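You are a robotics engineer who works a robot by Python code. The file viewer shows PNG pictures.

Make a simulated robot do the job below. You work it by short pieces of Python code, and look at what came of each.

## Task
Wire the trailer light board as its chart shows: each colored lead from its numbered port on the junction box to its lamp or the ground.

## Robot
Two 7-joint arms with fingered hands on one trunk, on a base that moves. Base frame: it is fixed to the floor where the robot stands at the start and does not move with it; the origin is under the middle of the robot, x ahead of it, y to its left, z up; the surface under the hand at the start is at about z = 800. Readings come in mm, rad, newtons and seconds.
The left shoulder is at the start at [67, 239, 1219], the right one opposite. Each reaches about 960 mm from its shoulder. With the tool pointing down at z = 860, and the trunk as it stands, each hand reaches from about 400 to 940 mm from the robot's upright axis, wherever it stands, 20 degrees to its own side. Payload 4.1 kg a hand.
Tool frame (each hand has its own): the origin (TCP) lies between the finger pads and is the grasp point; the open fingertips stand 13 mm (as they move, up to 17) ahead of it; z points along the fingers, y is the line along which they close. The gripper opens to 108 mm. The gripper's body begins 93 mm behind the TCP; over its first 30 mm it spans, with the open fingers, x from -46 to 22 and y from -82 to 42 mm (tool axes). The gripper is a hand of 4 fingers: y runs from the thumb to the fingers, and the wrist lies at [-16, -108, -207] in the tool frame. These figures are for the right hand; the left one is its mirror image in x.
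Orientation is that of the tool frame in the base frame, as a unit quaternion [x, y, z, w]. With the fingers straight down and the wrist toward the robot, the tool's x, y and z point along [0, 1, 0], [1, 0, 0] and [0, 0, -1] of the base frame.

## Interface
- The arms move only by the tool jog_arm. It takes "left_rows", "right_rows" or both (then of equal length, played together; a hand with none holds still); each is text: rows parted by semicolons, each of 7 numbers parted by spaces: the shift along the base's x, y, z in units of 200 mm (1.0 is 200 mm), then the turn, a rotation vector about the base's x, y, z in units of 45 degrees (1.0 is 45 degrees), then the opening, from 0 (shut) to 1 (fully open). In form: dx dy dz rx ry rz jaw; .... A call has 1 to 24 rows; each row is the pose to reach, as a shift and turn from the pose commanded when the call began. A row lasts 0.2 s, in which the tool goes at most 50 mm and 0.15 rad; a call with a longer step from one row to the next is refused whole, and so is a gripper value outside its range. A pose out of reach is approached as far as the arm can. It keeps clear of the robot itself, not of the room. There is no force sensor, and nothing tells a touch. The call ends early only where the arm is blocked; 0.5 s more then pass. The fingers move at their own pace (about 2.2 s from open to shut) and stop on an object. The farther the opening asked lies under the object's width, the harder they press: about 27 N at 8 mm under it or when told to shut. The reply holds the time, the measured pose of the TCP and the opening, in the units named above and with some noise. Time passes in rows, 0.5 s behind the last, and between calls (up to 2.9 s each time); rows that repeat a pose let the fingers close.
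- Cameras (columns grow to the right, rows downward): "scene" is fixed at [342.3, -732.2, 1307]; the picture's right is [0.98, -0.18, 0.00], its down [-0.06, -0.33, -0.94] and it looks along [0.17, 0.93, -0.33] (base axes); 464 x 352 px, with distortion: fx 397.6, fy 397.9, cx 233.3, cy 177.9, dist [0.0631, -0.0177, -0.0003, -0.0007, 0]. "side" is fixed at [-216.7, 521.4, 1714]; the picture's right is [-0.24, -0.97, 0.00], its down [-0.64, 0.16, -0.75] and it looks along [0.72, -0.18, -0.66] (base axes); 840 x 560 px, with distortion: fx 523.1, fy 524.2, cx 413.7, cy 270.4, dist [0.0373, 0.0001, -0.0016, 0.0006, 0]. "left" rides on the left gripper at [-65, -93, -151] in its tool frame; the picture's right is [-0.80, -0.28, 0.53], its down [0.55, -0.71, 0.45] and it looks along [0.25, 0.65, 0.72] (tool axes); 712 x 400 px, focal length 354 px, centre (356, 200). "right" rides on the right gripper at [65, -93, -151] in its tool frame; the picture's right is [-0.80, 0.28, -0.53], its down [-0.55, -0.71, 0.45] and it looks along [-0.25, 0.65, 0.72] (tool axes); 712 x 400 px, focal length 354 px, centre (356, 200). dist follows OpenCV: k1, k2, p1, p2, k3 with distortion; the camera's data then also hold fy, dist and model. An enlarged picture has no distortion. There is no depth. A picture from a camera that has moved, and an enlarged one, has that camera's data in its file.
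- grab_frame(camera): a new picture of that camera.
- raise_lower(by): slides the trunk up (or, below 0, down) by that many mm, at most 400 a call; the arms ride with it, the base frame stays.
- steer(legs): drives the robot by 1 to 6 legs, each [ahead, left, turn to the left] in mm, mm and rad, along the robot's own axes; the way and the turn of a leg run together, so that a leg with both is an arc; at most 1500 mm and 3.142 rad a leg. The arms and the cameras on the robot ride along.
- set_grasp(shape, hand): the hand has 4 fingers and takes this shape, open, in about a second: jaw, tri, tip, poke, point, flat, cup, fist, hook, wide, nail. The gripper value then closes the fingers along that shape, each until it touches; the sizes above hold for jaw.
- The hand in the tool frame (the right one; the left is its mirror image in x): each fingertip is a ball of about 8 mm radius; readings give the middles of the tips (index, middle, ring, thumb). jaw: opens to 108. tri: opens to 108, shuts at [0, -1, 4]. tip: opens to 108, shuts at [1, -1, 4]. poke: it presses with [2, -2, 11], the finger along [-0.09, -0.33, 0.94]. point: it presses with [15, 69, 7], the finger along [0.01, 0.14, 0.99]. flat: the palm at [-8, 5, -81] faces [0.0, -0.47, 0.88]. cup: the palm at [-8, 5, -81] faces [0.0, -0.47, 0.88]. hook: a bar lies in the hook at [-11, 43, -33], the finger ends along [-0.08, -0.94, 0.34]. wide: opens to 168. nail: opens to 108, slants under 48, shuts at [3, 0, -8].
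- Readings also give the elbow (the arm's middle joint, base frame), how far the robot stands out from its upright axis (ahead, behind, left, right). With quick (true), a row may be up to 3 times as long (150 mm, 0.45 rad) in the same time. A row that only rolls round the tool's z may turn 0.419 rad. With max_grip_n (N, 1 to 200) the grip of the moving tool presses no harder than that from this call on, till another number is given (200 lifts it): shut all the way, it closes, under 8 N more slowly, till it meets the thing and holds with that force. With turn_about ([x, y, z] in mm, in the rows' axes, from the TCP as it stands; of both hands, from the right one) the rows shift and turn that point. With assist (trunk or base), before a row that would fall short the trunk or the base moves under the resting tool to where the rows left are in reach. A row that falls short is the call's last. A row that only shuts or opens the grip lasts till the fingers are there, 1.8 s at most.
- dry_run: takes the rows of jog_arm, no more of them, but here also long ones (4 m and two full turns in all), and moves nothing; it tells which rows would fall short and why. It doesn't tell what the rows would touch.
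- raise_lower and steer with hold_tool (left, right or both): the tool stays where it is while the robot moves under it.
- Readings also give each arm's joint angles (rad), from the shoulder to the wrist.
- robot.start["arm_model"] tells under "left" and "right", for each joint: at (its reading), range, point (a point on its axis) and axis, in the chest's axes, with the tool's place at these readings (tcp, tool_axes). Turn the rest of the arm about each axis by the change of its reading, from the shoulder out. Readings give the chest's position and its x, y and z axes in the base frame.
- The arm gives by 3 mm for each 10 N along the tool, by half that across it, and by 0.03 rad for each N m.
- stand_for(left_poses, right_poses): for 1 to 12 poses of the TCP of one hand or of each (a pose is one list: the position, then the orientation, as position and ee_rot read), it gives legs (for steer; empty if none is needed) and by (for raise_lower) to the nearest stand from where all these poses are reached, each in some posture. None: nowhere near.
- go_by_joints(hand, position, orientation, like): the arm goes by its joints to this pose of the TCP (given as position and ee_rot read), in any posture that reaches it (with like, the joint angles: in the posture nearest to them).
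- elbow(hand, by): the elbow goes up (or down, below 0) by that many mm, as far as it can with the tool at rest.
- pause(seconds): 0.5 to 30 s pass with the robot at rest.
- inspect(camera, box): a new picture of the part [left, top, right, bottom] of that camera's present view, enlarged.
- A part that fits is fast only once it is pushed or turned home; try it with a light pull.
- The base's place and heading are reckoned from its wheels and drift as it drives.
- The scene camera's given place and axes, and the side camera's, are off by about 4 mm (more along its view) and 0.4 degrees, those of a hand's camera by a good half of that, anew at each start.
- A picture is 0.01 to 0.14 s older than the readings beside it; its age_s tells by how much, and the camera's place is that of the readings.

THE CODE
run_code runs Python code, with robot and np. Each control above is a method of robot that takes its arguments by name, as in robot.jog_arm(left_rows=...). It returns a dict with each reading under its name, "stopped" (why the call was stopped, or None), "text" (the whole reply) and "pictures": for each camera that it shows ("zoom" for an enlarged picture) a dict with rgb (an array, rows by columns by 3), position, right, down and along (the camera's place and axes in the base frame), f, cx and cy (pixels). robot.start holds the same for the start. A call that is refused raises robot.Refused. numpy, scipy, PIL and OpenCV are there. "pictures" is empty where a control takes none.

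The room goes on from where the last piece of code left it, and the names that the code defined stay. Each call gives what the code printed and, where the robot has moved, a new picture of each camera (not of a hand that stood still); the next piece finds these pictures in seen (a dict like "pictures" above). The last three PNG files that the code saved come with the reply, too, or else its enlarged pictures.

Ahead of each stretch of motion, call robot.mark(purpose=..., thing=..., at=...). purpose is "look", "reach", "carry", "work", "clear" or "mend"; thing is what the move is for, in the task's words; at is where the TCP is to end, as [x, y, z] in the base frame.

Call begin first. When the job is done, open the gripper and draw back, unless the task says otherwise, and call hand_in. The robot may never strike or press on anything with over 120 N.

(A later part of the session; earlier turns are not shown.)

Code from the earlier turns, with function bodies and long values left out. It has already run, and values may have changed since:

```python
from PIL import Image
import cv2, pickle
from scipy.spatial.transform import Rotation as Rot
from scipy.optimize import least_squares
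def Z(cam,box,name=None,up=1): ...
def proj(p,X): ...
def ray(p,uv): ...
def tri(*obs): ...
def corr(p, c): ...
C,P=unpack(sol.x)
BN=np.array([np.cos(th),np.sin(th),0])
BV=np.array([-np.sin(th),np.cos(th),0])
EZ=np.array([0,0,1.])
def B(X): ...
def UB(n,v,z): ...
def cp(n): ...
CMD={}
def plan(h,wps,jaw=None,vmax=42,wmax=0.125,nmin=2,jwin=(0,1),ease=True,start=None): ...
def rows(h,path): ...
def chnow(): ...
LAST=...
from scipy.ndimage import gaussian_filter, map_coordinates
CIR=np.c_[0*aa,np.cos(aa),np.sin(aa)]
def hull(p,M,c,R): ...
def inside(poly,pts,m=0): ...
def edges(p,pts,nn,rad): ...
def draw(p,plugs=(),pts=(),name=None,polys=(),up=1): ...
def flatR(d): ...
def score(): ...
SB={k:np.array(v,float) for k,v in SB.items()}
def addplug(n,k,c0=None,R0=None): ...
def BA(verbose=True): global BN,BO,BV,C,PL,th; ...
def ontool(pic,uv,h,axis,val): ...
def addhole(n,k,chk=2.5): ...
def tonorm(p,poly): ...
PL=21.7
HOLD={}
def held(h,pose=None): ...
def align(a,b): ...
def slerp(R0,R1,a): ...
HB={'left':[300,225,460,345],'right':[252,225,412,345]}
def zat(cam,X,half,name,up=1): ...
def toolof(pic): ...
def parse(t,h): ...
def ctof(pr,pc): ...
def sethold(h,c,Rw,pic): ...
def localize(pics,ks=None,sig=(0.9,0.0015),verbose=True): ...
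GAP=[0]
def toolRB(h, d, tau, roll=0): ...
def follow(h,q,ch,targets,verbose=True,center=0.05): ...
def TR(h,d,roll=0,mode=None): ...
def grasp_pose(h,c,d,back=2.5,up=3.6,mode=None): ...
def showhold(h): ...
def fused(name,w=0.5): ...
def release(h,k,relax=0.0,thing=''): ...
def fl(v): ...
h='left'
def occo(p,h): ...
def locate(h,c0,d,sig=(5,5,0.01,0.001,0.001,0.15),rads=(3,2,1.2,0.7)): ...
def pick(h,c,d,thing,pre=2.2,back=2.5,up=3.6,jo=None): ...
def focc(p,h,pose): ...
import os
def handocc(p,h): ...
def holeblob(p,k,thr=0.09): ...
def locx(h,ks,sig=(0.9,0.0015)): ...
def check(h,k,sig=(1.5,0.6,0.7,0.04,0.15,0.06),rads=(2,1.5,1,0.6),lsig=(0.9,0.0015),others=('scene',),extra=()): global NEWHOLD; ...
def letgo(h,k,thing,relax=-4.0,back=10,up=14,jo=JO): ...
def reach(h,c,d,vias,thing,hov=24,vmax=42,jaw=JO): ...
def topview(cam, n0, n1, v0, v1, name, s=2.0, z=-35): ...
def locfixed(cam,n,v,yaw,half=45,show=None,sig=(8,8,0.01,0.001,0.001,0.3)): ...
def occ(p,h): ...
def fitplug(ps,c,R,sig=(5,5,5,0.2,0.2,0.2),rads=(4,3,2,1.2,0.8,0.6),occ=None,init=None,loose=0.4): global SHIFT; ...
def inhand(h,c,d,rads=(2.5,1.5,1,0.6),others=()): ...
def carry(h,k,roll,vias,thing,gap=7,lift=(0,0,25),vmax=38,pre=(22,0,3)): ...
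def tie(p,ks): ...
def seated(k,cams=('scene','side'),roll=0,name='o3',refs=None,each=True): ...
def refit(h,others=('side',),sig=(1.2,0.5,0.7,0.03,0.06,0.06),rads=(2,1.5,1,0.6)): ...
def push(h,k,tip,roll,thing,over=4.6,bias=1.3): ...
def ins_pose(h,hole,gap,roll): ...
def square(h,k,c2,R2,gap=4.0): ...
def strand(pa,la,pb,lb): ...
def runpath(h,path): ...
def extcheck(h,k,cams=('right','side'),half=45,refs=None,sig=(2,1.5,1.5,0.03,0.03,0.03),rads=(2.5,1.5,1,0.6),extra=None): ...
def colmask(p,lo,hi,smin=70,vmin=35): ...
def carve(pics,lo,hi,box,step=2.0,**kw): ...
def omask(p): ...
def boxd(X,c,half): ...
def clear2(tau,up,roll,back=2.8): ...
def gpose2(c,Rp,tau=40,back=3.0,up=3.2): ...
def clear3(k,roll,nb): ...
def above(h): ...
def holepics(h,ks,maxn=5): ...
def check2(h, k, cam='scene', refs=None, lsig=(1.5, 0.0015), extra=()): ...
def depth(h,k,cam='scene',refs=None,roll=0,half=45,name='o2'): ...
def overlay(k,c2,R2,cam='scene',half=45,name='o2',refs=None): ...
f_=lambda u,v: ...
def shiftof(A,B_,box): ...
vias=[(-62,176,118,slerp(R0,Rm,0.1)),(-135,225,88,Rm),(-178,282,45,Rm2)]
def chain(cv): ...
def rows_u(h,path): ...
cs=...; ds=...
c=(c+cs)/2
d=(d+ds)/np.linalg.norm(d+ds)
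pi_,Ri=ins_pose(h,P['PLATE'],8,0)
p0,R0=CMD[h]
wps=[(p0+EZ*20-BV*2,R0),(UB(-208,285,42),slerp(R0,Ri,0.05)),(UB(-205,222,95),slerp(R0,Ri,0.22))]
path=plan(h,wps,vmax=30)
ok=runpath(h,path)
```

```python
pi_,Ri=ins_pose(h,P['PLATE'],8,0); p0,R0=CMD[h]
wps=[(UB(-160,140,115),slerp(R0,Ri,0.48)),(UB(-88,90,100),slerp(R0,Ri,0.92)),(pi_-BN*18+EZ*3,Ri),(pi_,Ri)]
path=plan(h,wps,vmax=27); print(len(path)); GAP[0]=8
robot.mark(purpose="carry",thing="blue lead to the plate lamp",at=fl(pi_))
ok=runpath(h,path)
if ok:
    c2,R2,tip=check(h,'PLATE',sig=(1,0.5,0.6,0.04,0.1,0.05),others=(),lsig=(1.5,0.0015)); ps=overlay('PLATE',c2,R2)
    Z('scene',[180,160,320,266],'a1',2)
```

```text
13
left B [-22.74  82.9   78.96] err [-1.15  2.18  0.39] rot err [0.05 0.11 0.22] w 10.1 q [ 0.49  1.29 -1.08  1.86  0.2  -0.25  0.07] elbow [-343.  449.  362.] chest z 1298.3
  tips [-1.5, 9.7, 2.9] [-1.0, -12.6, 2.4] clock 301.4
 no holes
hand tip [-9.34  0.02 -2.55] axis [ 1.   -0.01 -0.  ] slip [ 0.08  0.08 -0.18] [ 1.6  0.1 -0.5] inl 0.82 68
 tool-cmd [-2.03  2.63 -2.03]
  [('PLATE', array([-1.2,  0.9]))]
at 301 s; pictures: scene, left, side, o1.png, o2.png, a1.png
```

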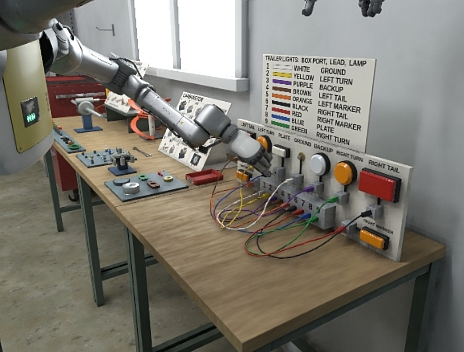

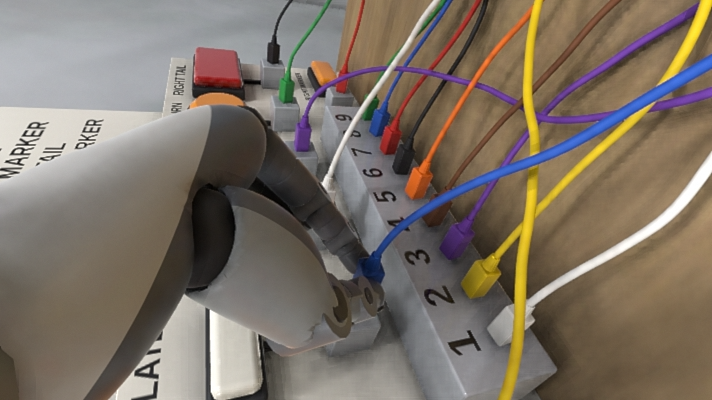

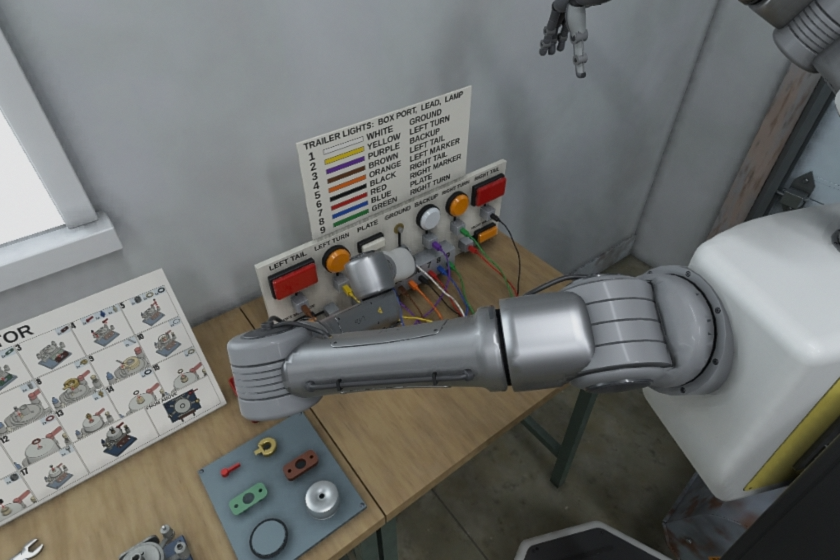

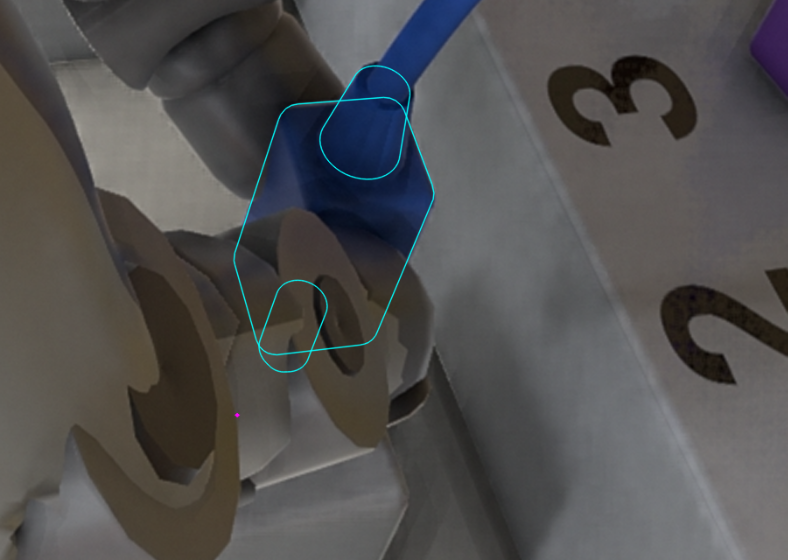

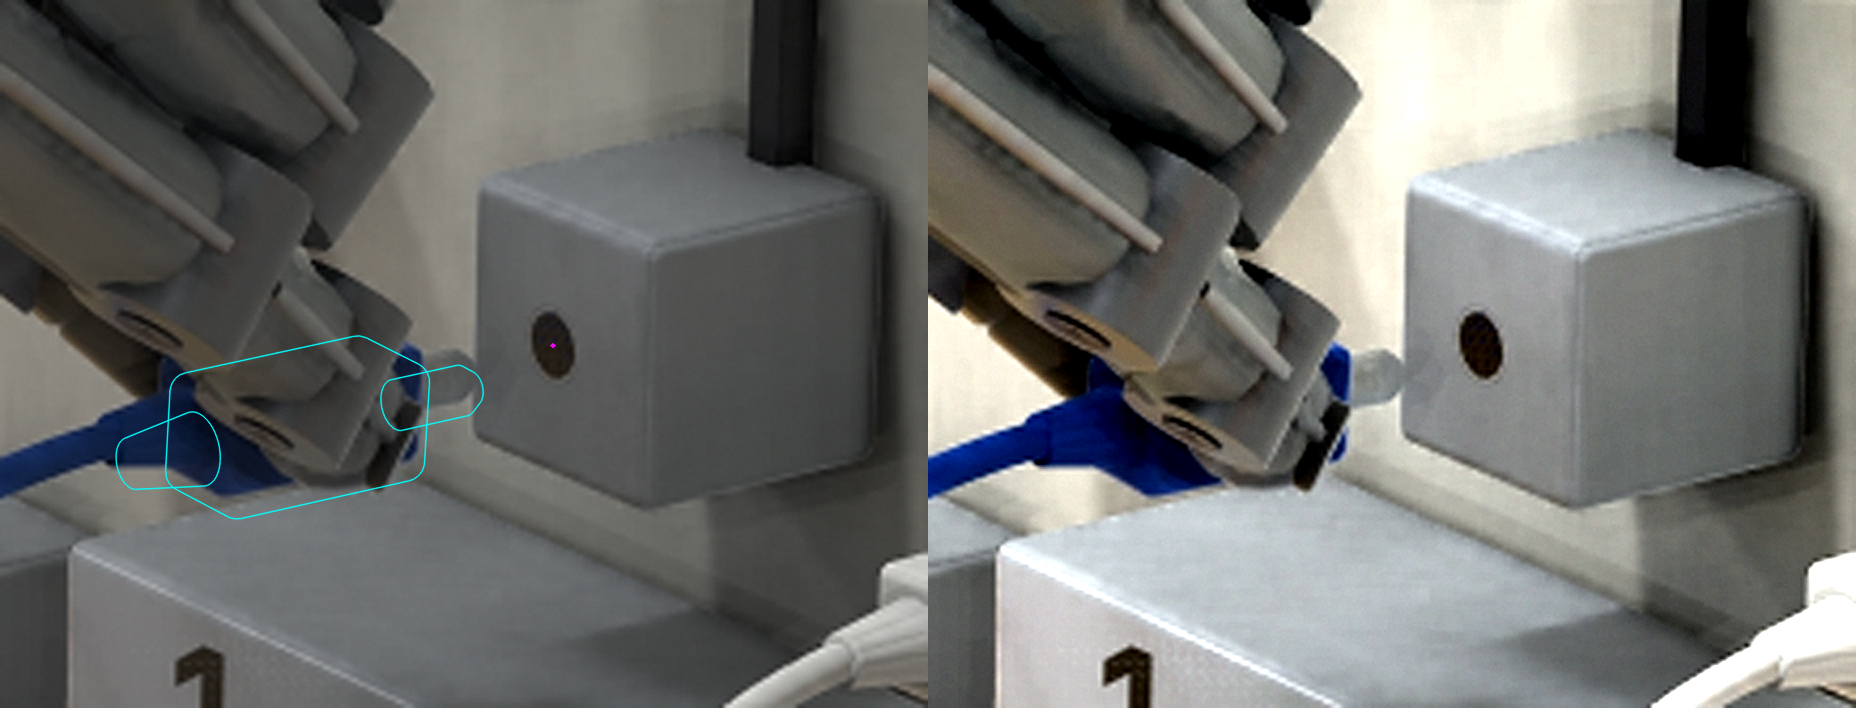

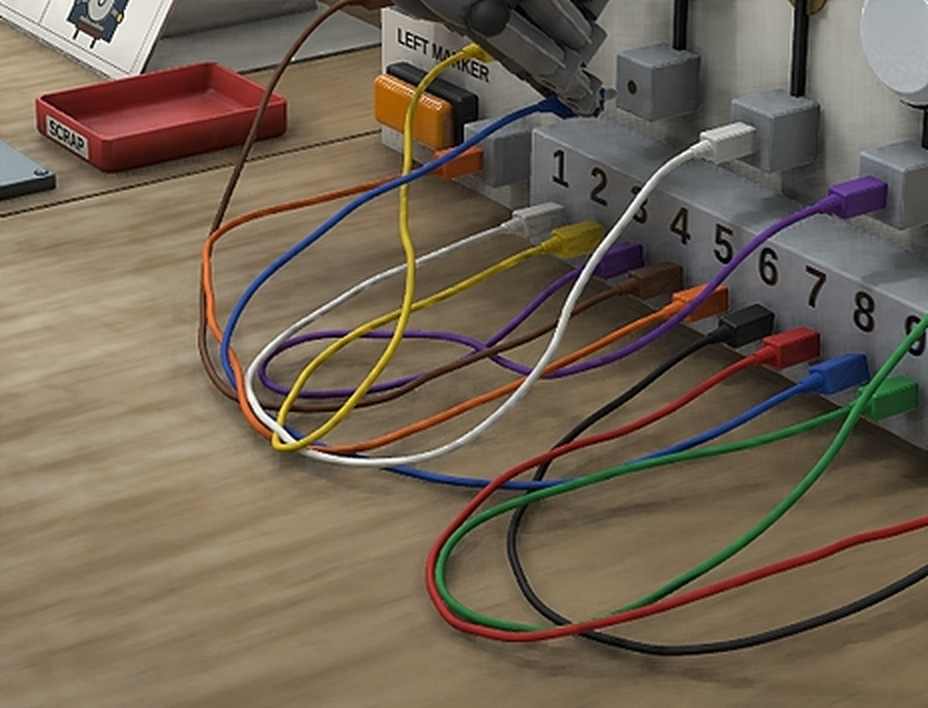

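```python
Z(h,HB[h],'a'); pa=cp('a'); os.remove('a.png')
# known poses of seated plugs (from both fixed cameras earlier)
KP={'p2':(10.0,-3),'p3':(9.8,-11.2),'p5':(9.75,-4.5)}
obs=[]
for k,(dp,rl) in KP.items():
    R=Rot.from_rotvec(BN*np.radians(rl)).as_matrix()@flatR(BN); c=P[k]+BN*(dp-PL)-EZ*0.3
    zat(h,c,40,'s_'); p=cp('s_'); os.remove('s_.png')
    hid=[hull(p,np.concatenate([[12.5,0,0]+4*CIR,[PL+2,0,0]+4*CIR]),c,R)[0]]
    cc,RR_,i=fitplug([p],c,R,sig=(2.5,2.5,2.5,0.08,0.02,0.02),occ=[hid],rads=(4,3,2,1.2,0.7))
    obs.append((p,c,proj(p,cc)[0],p['f']/((c-p['position'])@p['along']))); print(k,i['x'][:3],round(i['inl'],2))
sol=least_squares(lambda x:np.r_[np.concatenate([(proj(corr(p,x),c)[0]-b)/s/0.3 for p,c,b,s in obs]),x[:3]/1.8,x[3:]/0.0015],np.zeros(6),x_scale=[1,1,1,.003,.003,.003])
print(sol.x[:3],np.abs(sol.fun[:-6]).max()*0.3)
pl=corr(pa,sol.x); t_=c2+R2[:,0]*(PL-2.6); uv=proj(pa,t_)[0]
Xt,e=tri((pl,uv),(ps,(449/2,376/2))); print('tri',B(Xt+R2[:,0]*2.6)-SB['PLATE'],e)
# second way: relative to the left-tail picture
o=ps['position']; dr=ray(ps,(449/2,376/2)); dr=dr[1] if isinstance(dr,tuple) else dr
a0=UB(*(np.array([-9.5-2.6,1.7,-0.65])+SB['PLATE'])); u=(t_-pa['position']); u/=np.linalg.norm(u)
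s_=np.linalg.lstsq(np.c_[u,-dr],o-a0,rcond=None)[0]; print('rel',B(a0+u*s_[0])-SB['PLATE']+[2.6,0,0],B(o+dr*s_[1])-SB['PLATE']+[2.6,0,0])
```

```text
p2 [-3.7   0.1   1.07] 0.91
p3 [-3.86  0.44  0.87] 0.89
p5 [-3.92  1.3   1.15] 0.93
[-0.85  1.95  0.17] 0.1950655188616748
tri [-8.77  1.68 -1.34] [0.14307831784853958, 0.14307831784819974]
rel [-8.92  1.36 -0.89] [-9.11  1.33 -1.31]
at 301 s; pictures: 979_zoom.png, 981_zoom.png, 983_zoom.png
```

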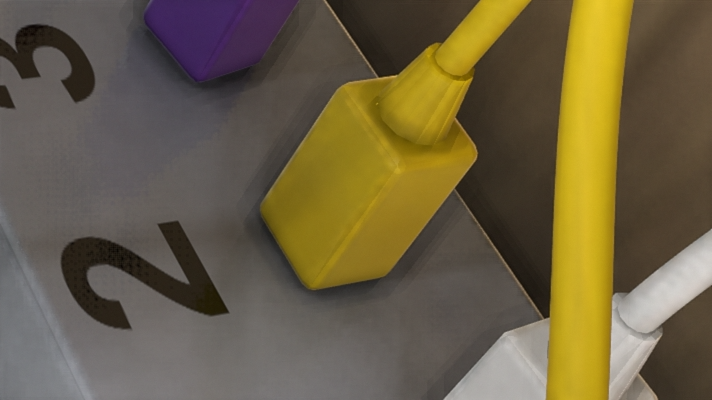

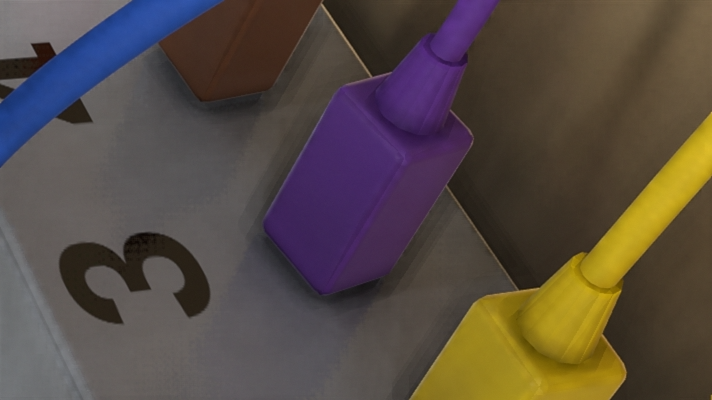

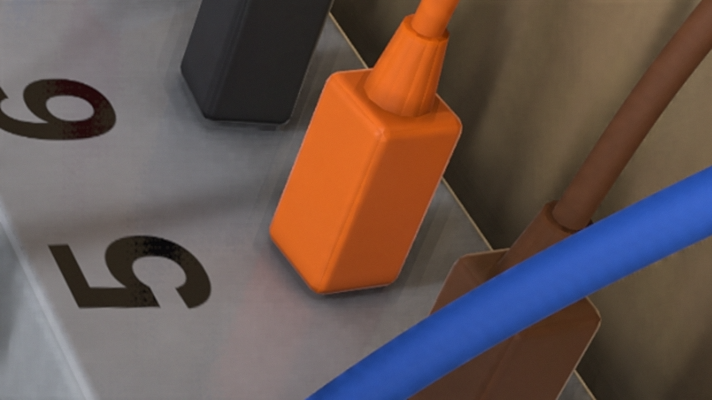

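```python
HOLD[h]=NEWHOLD
tip=np.array([-8.9,1.5,-1.3])
ok=push(h,'PLATE',tip,0,"blue plug into the plate socket",over=5.7,bias=1.3)
depth(h,'PLATE',half=50)
```

```text
left B [-2.53 78.84 78.66] err [-5.54 -0.37  0.09] rot err [-0.01  0.1   0.08] w 9.7 q [ 0.57  1.28 -1.14  1.8   0.26 -0.22  0.05] elbow [-328.  439.  367.] chest z 1297.9
  tips [-1.5, 9.7, 2.9] [-0.9, -10.6, 2.0] clock 303.1
PLATE depth 9.84 off [-0.02 -0.04] inl 0.84 37
at 303 s; pictures: scene, left, side, o2.png
```

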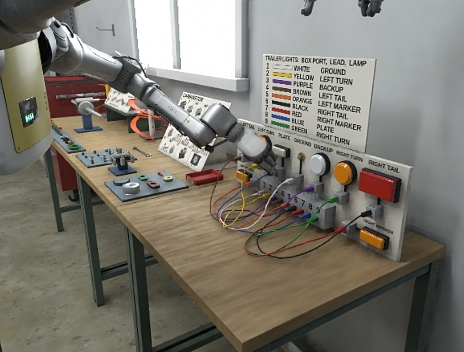

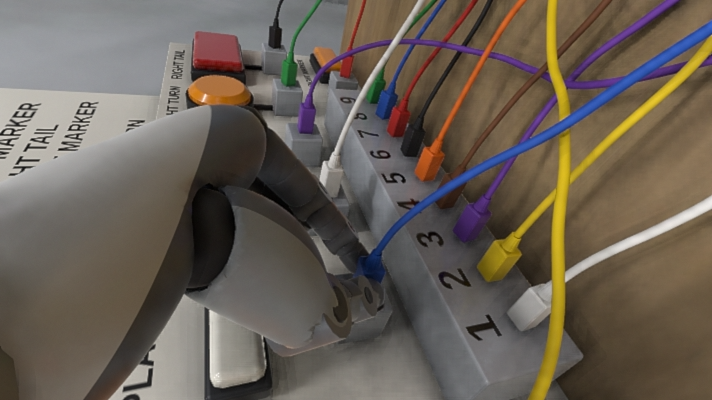

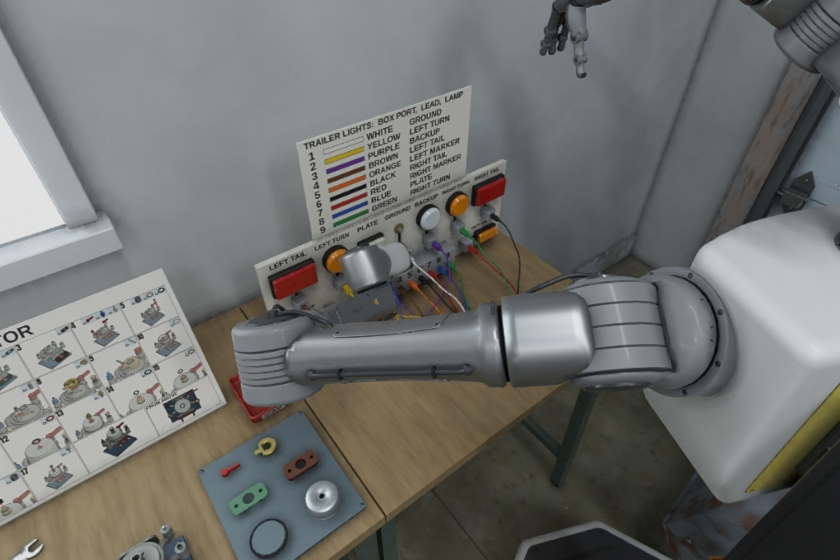

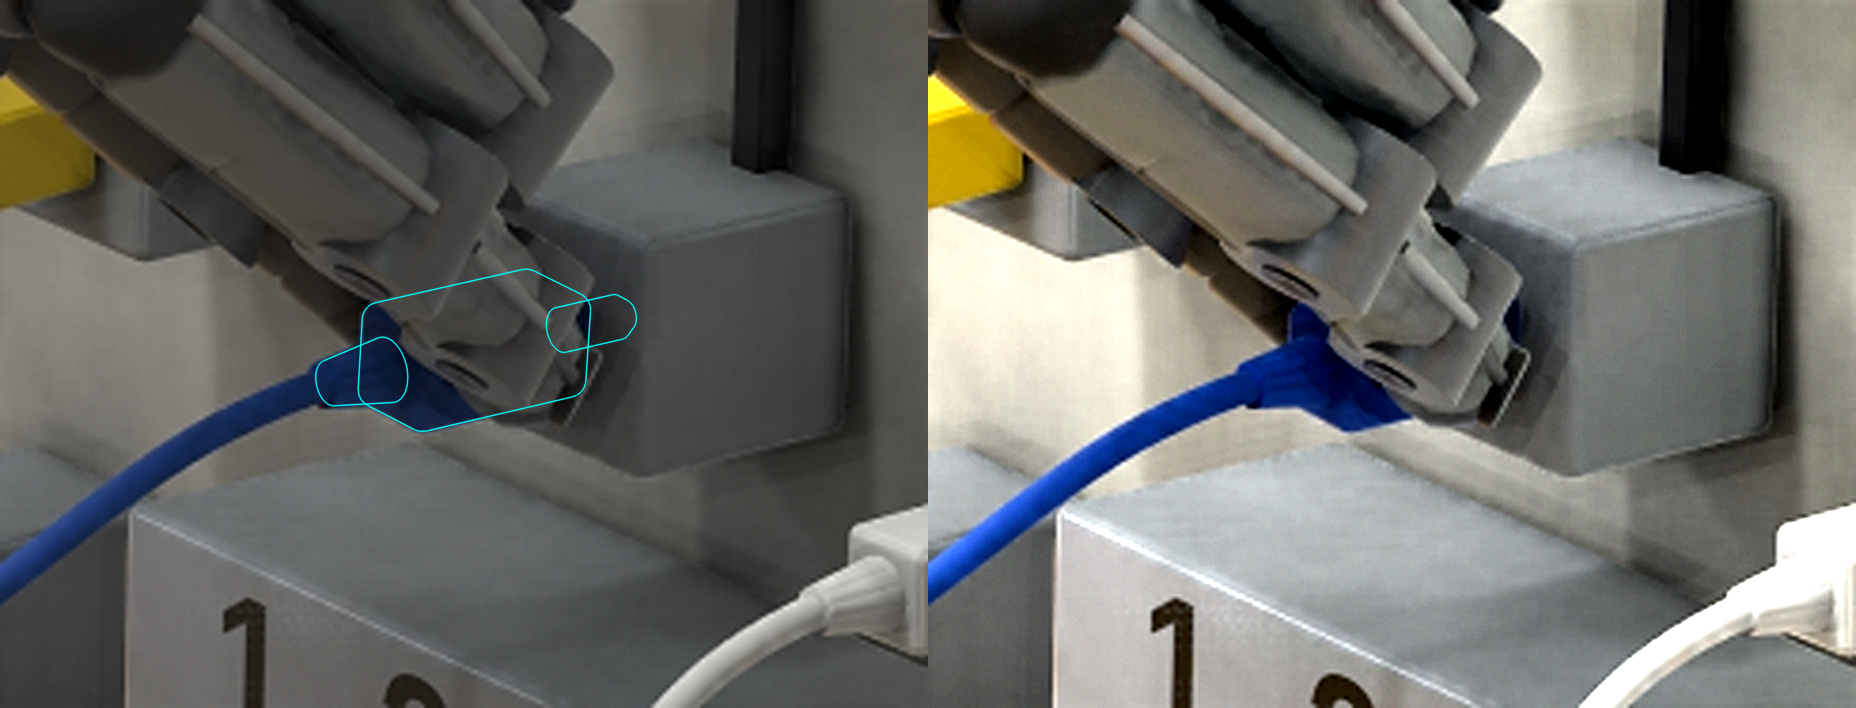

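```python
ok=letgo(h,'PLATE',"blue plug in the plate socket",relax=-5.8,back=10,up=16,jo=0.23)
p0,R0=CMD[h]; Rb=TR(h,BV,0)
q=np.array(LAST['left_joint angles']); ch=chnow()
cand=[(-65,92,128,0.03),(-160,210,150,0.3),(-265,350,140,0.55)]
T=[('v%d'%i,UB(*v[:3]),slerp(R0,Rb,v[3])) for i,v in enumerate(cand)]
follow(h,q,ch,T)
path=plan(h,[(t[1],t[2]) for t in T],vmax=40,jaw=1.0,jwin=(0.2,1.0)); print(len(path))
print(robot.dry_run(left_rows=rows(h,path))['text'])
depth(h,'PLATE',half=50)
```

```text
left B [-24.6   79.77  92.06] err [-0.86 -0.04  1.83] rot err [-0.03 -0.06  0.19] w 25.5 q [ 0.51  1.31 -1.09  1.89  0.21 -0.27  0.08] elbow [-341.  453.  373.] chest z 1298.7
  tips [-1.0, 19.7, 3.6] [1.6, -20.5, 2.8] clock 305.1
v0 err 0 mg 0.45 [ 0.43  1.4  -1.01  2.07  0.15 -0.37  0.19] elbow [-363.  476.  395.]
v1 err 0 mg 0.16 [-0.14  1.6  -0.67  2.35 -0.27 -0.76  0.75] elbow [-449.  532.  450.]
v2 err 0 mg 0.1 [-0.58  1.96 -0.76  2.42 -0.68 -1.12  1.57] elbow [-447.  512.  576.]
12
every row is in reach
left fingertips at the last pose, as now bent (base frame): [[335.0, 522.0, 975.0], [302.0, 500.0, 1023.0], [302.0, 507.0, 1041.0], [296.0, 536.0, 978.0]]
PLATE depth 9.88 off [-0.02 -0.05] inl 0.88 84
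at 305 s; pictures: scene, left, side, o2.png
```

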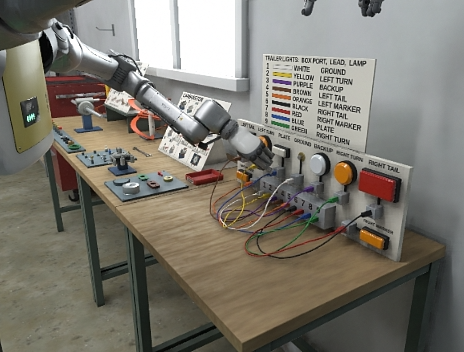

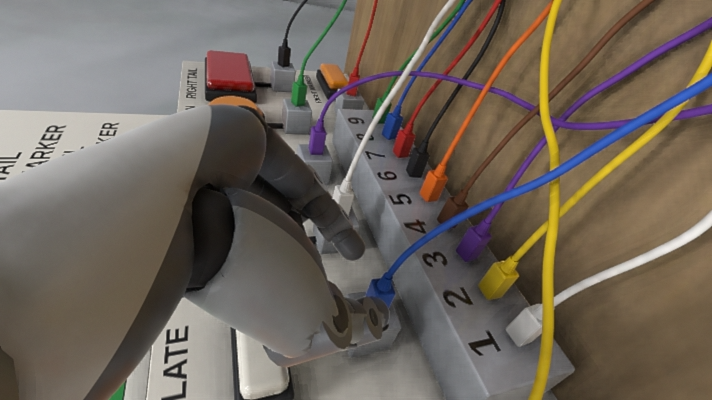

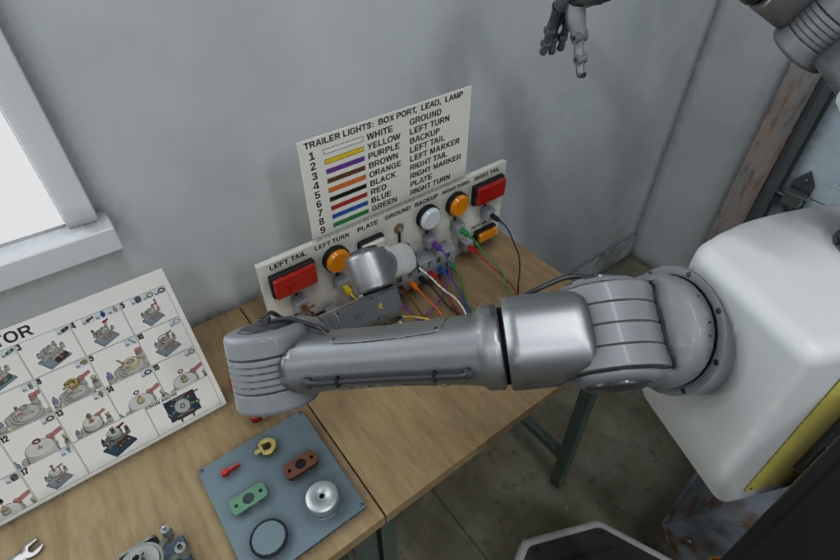

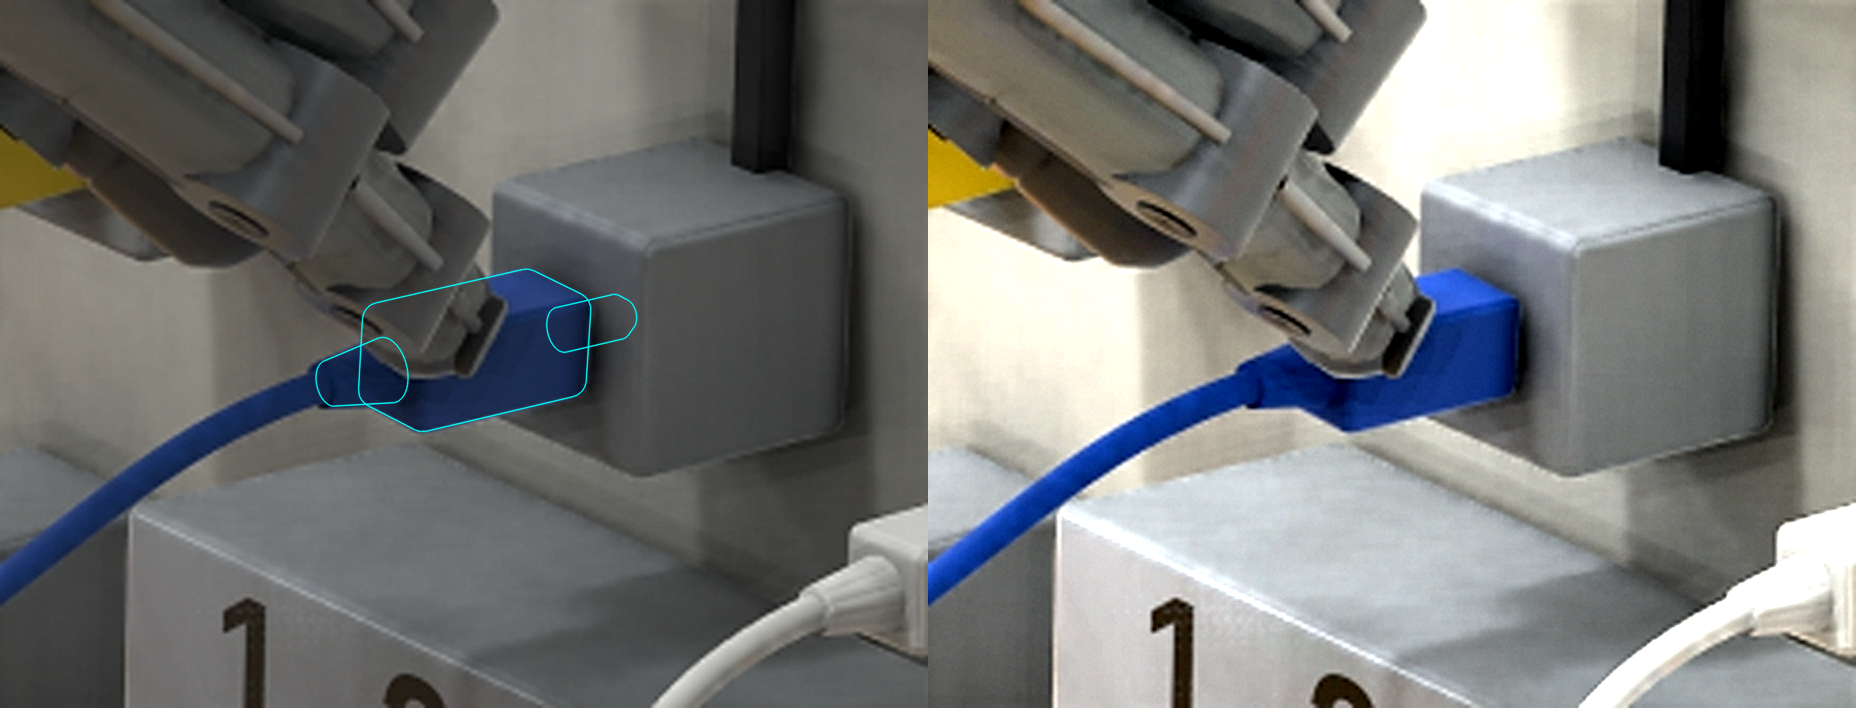

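```python
cand=[(-65,92,126,0.03),(-150,195,128,0.42),(-245,305,100,0.85)]
T=[('v%d'%i,UB(*v[:3]),slerp(R0,Rb,v[3])) for i,v in enumerate(cand)]
w_=follow(h,q,ch,T)
path=plan(h,[(t[1],t[2]) for t in T],vmax=38,jaw=1.0,jwin=(0.2,1.0)); print(len(path))
robot.mark(purpose="clear",thing="the wired trailer light board",at=fl(T[-1][1]))
if w_>0.03: ok=runpath(h,path)
```

```text
v0 err 0 mg 0.45 [ 0.42  1.4  -1.01  2.06  0.14 -0.37  0.19] elbow [-363.  476.  393.]
v1 err 0 mg 0.16 [ 0.04  1.39 -0.79  2.36 -0.17 -1.08  0.66] elbow [-429.  512.  372.]
v2 err 0 mg 0.08 [-0.21  1.19 -0.68  2.43 -0.26 -1.72  0.91] elbow [-497.  514.  301.]
15
left B [-246.01  306.     99.66] err [-1.01  1.   -0.34] rot err [-0.13 -0.06 -0.02] w 86.9 q [-0.2   1.23 -0.71  2.44 -0.25 -1.72  0.95] elbow [-492.  517.  309.] chest z 1298.5
  tips [-0.3, 49.8, 3.8] [5.7, -49.1, 3.6] clock 308.5
at 309 s; pictures: scene, left, side
```

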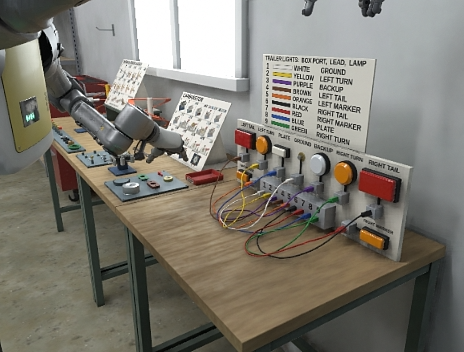

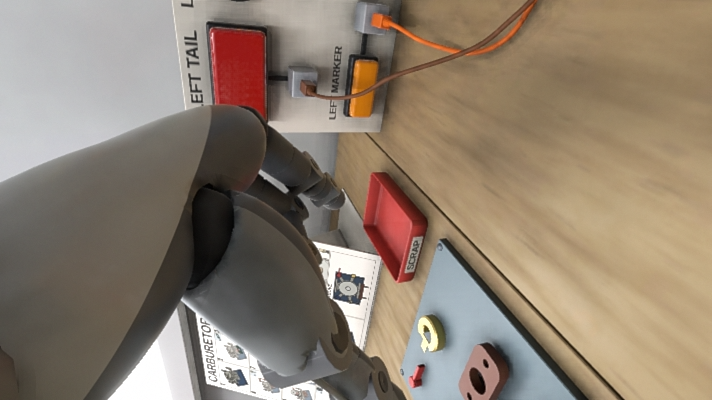

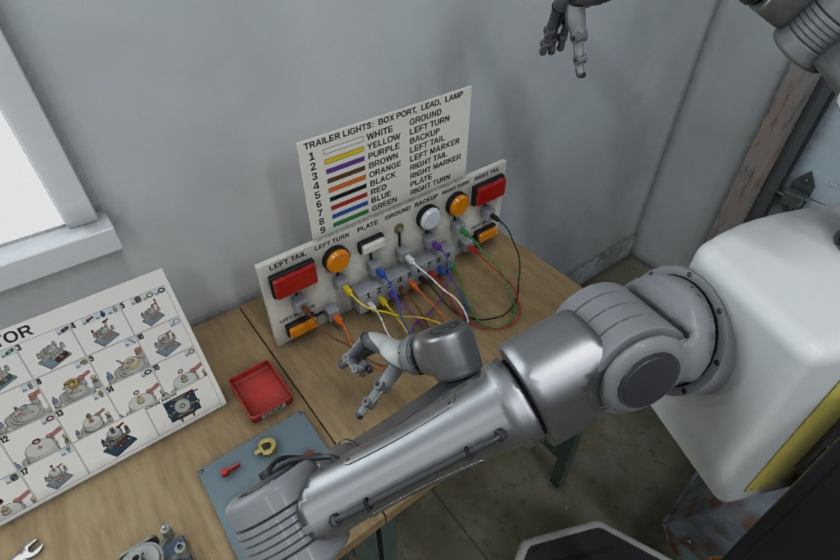

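```python
tiles=[]
for k in SB:
    best=None; c=P[k]-BN*12; pics=[]
    for cam in ('scene','side'):
        zat(cam,c,50,'s_'); pics.append(cp('s_')); os.remove('s_.png')
    for rl in (-15,-7,0,7):
        R=Rot.from_rotvec(BN*np.radians(rl)).as_matrix()@flatR(BN)
        hid=[[hull(pp,np.concatenate([[12.5,0,0]+4*CIR,[PL+2,0,0]+4*CIR]),c,R)[0]] for pp in pics]
        c2,R2,i=fitplug(pics,c,R,sig=(3,0.4,0.4,0.2,0.03,0.03),occ=hid,rads=(2,1.2,0.7),loose=0.15)
        if best is None or i['inl']>best[3]['inl']: best=(rl,c2,R2,i)
    rl,c2,R2,i=best
    print('%-6s depth %.2f'%(k,B(c2+R2[:,0]*PL)[0]-SB[k][0]),'off',i['x'][1:3].round(1),'rot',(np.degrees(i['x'][3:])+[rl,0,0]).round(1),'inl',round(i['inl'],2))
    row=[]
    for pp in pics:
        im=draw(pp,[(c2,R2)]); u,v=proj(pp,c2)[0]; s=pp['f']/((c2-pp['position'])@pp['along']); r_=int(26*s)
        row.append(cv2.resize(cv2.getRectSubPix(im,(2*r_,int(1.6*r_)),(float(u),float(v))),(250,200)))
    t=np.hstack(row).copy(); cv2.putText(t,k,(4,16),0,0.55,(255,255,0),2); tiles.append(t)
Image.fromarray(np.vstack([np.hstack(tiles[j:j+3]) for j in range(0,18,3)])).save('o1.png')
Z('side',[250,80,530,350],'a1',2); Z('scene',[195,50,425,275],'a2',3)
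```

```text
p1     depth 9.69 off [0.4 0. ] rot [-5.8 -0.7 -1. ] inl 0.79
p2     depth 9.96 off [ 0.1 -0.1] rot [ 0.6 -0.3  0.1] inl 0.9
p3     depth 9.81 off [ 0.  -0.5] rot [-11.2  -1.4   0.1] inl 0.78
p4     depth 9.38 off [ 0.7 -0.4] rot [-6.9 -0.3 -2.1] inl 0.87
p5     depth 9.87 off [-0.1 -0.4] rot [-6.3 -0.7  0.6] inl 0.89
p6     depth 9.88 off [-0.8 -0.5] rot [ 4.4 -1.   2.6] inl 0.89
p7     depth 10.00 off [ 0.  -0.1] rot [-4.5  0.4  0.2] inl 0.73
p8     depth 9.96 off [-0.1 -0.7] rot [-18.7  -1.6   0.1] inl 0.89
p9     depth 9.70 off [ 0.8 -0.2] rot [-4.1 -0.6 -2.5] inl 0.87
GND    depth 9.71 off [-0.1 -0.5] rot [ 1.7 -1.4  0.4] inl 0.86
PLATE  depth 9.90 off [ 0.1 -0.1] rot [ 2.9 -0.2  0.2] inl 0.93
BACK   depth 9.87 off [ 0.2 -0.2] rot [ 0.7 -0.7 -0.4] inl 0.92
LTURN  depth 9.55 off [ 0.3 -0.7] rot [ 0.  -2.5 -0.3] inl 0.92
RTURN  depth 9.87 off [ 0.1 -0.4] rot [-20.3  -0.8  -0.4] inl 0.93
LTAIL  depth 9.72 off [ 0.1 -0.2] rot [ 3.4 -0.6  0.2] inl 0.91
RTAIL  depth 10.01 off [ 0.  -0.2] rot [-29.9  -0.6  -0. ] inl 0.9
LMARK  depth 9.91 off [ 0.1 -0.3] rot [ 4.2 -1.1 -0. ] inl 0.84
RMARK  depth 10.11 off [-0.  -0.2] rot [25.4  0.1 -0.2] inl 0.91
at 309 s; pictures: o1.png, a1.png, a2.png
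```

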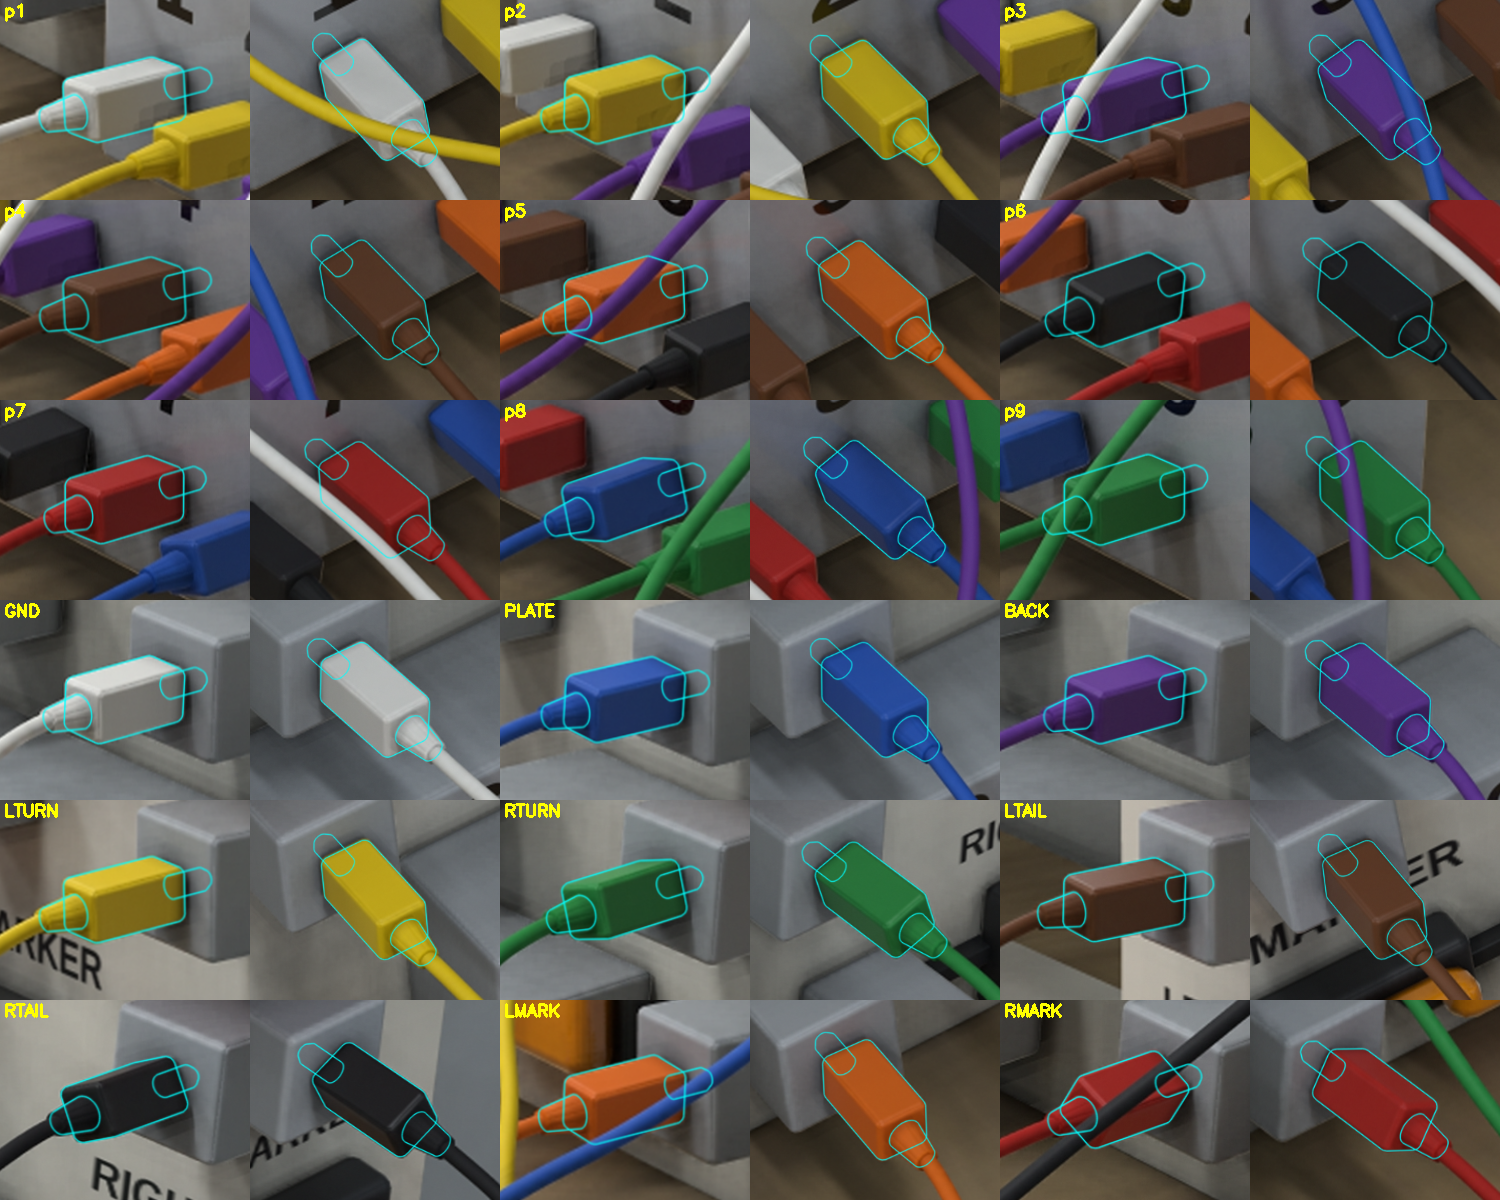

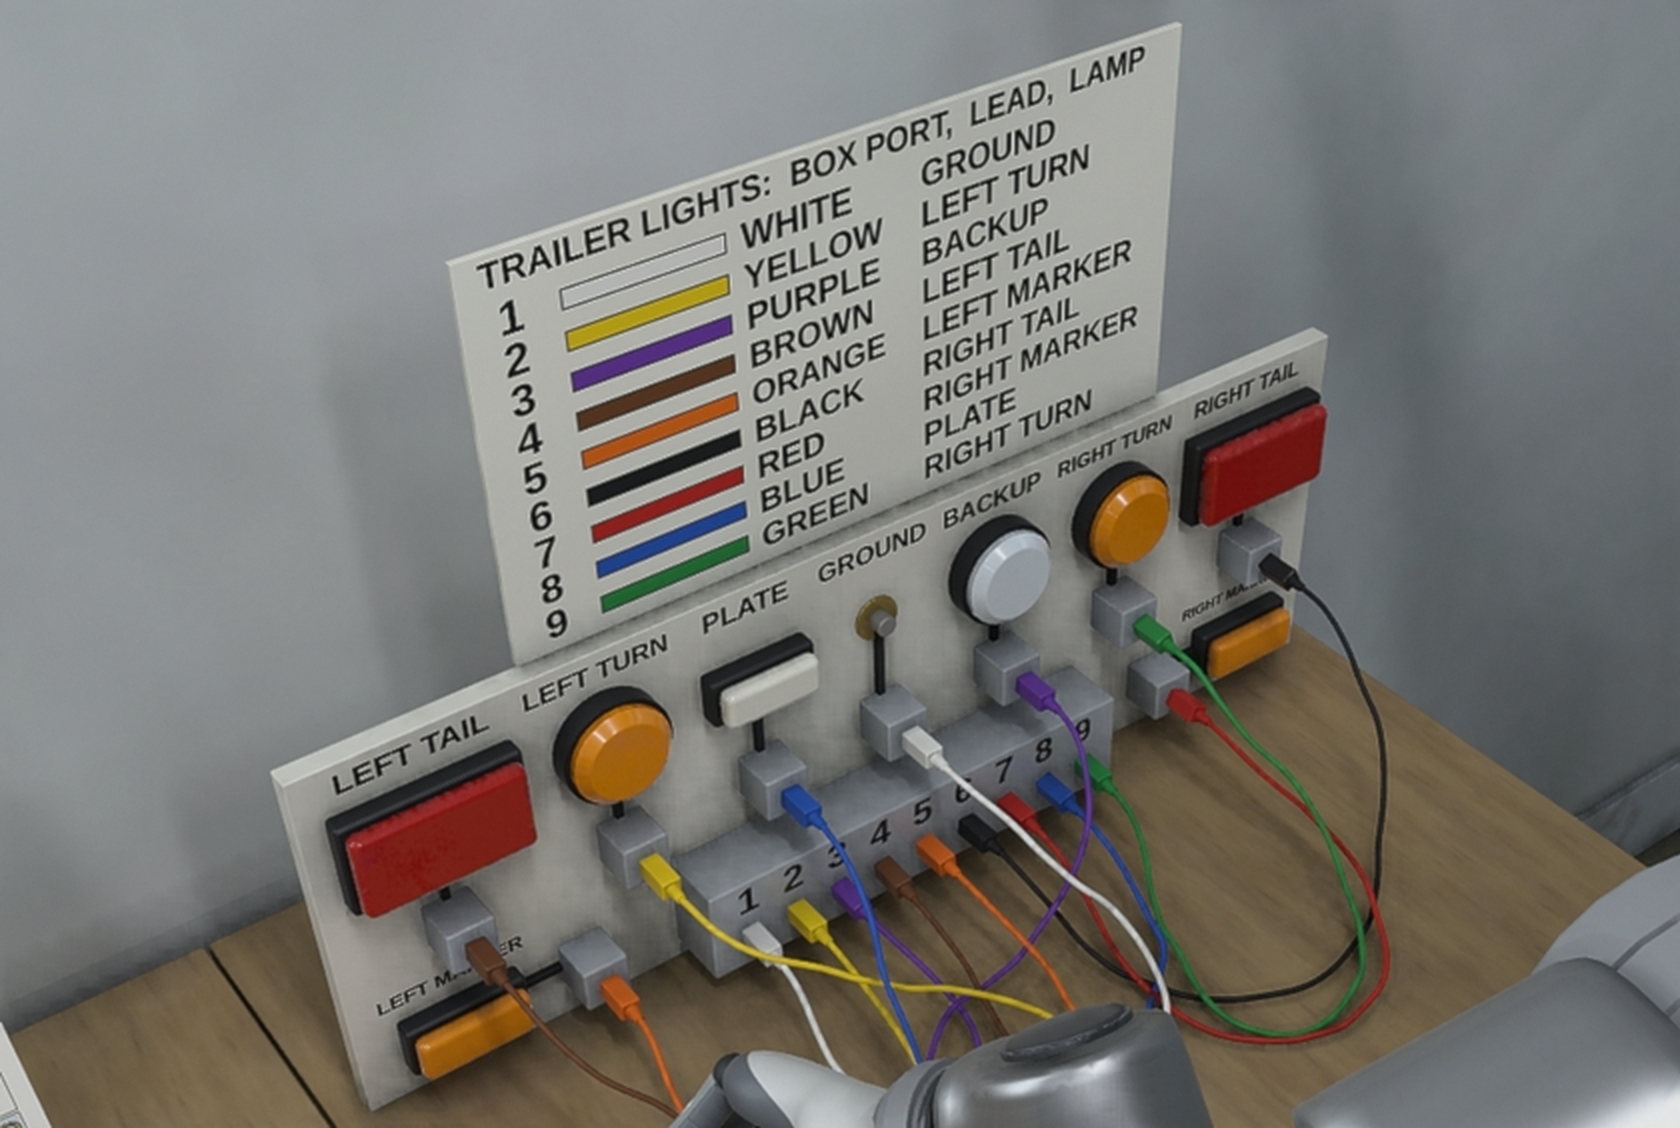

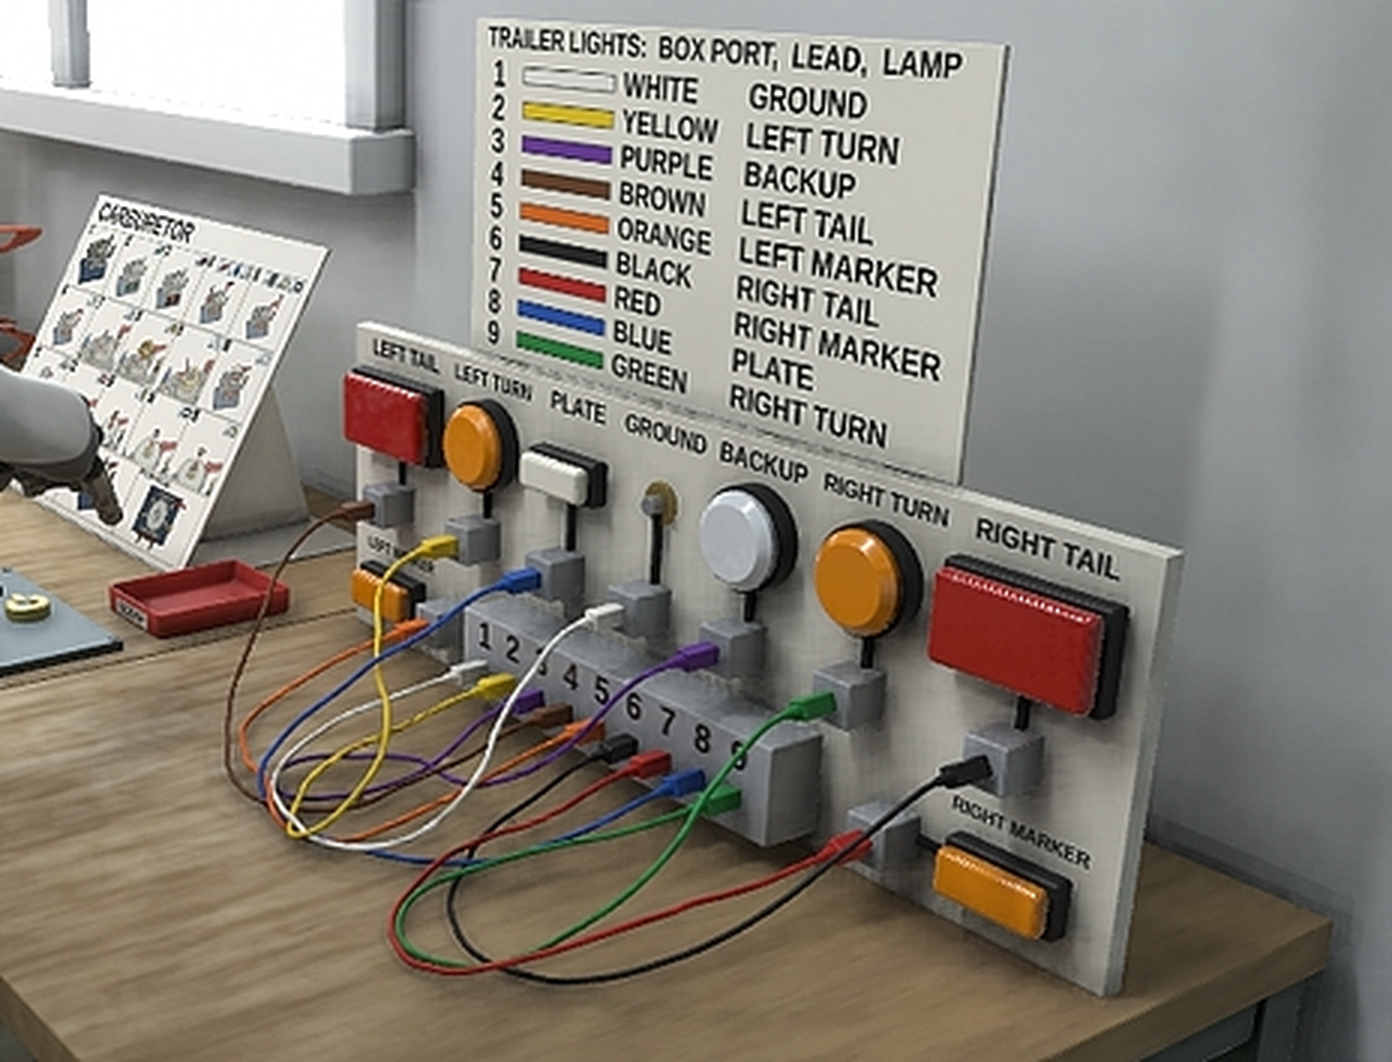

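```python
out=[]
for cam in ('side','scene'):
    a=robot.start['pictures'][cam]['rgb']; b=robot.grab_frame(camera=cam)['pictures'][cam]['rgb']
    dd=np.abs(gaussian_filter(a.astype(float),(1,1,0))-gaussian_filter(b.astype(float),(1,1,0))).max(2)
    im=np.hstack([a,b,np.repeat(np.clip(dd*4,0,255).astype(np.uint8)[...,None],3,2)])
    out.append(cv2.resize(im,(1800,int(im.shape[0]*1800/im.shape[1]))))
Image.fromarray(np.vstack(out)).save('o1.png')
```

```text
at 309 s; pictures: o1.png
```

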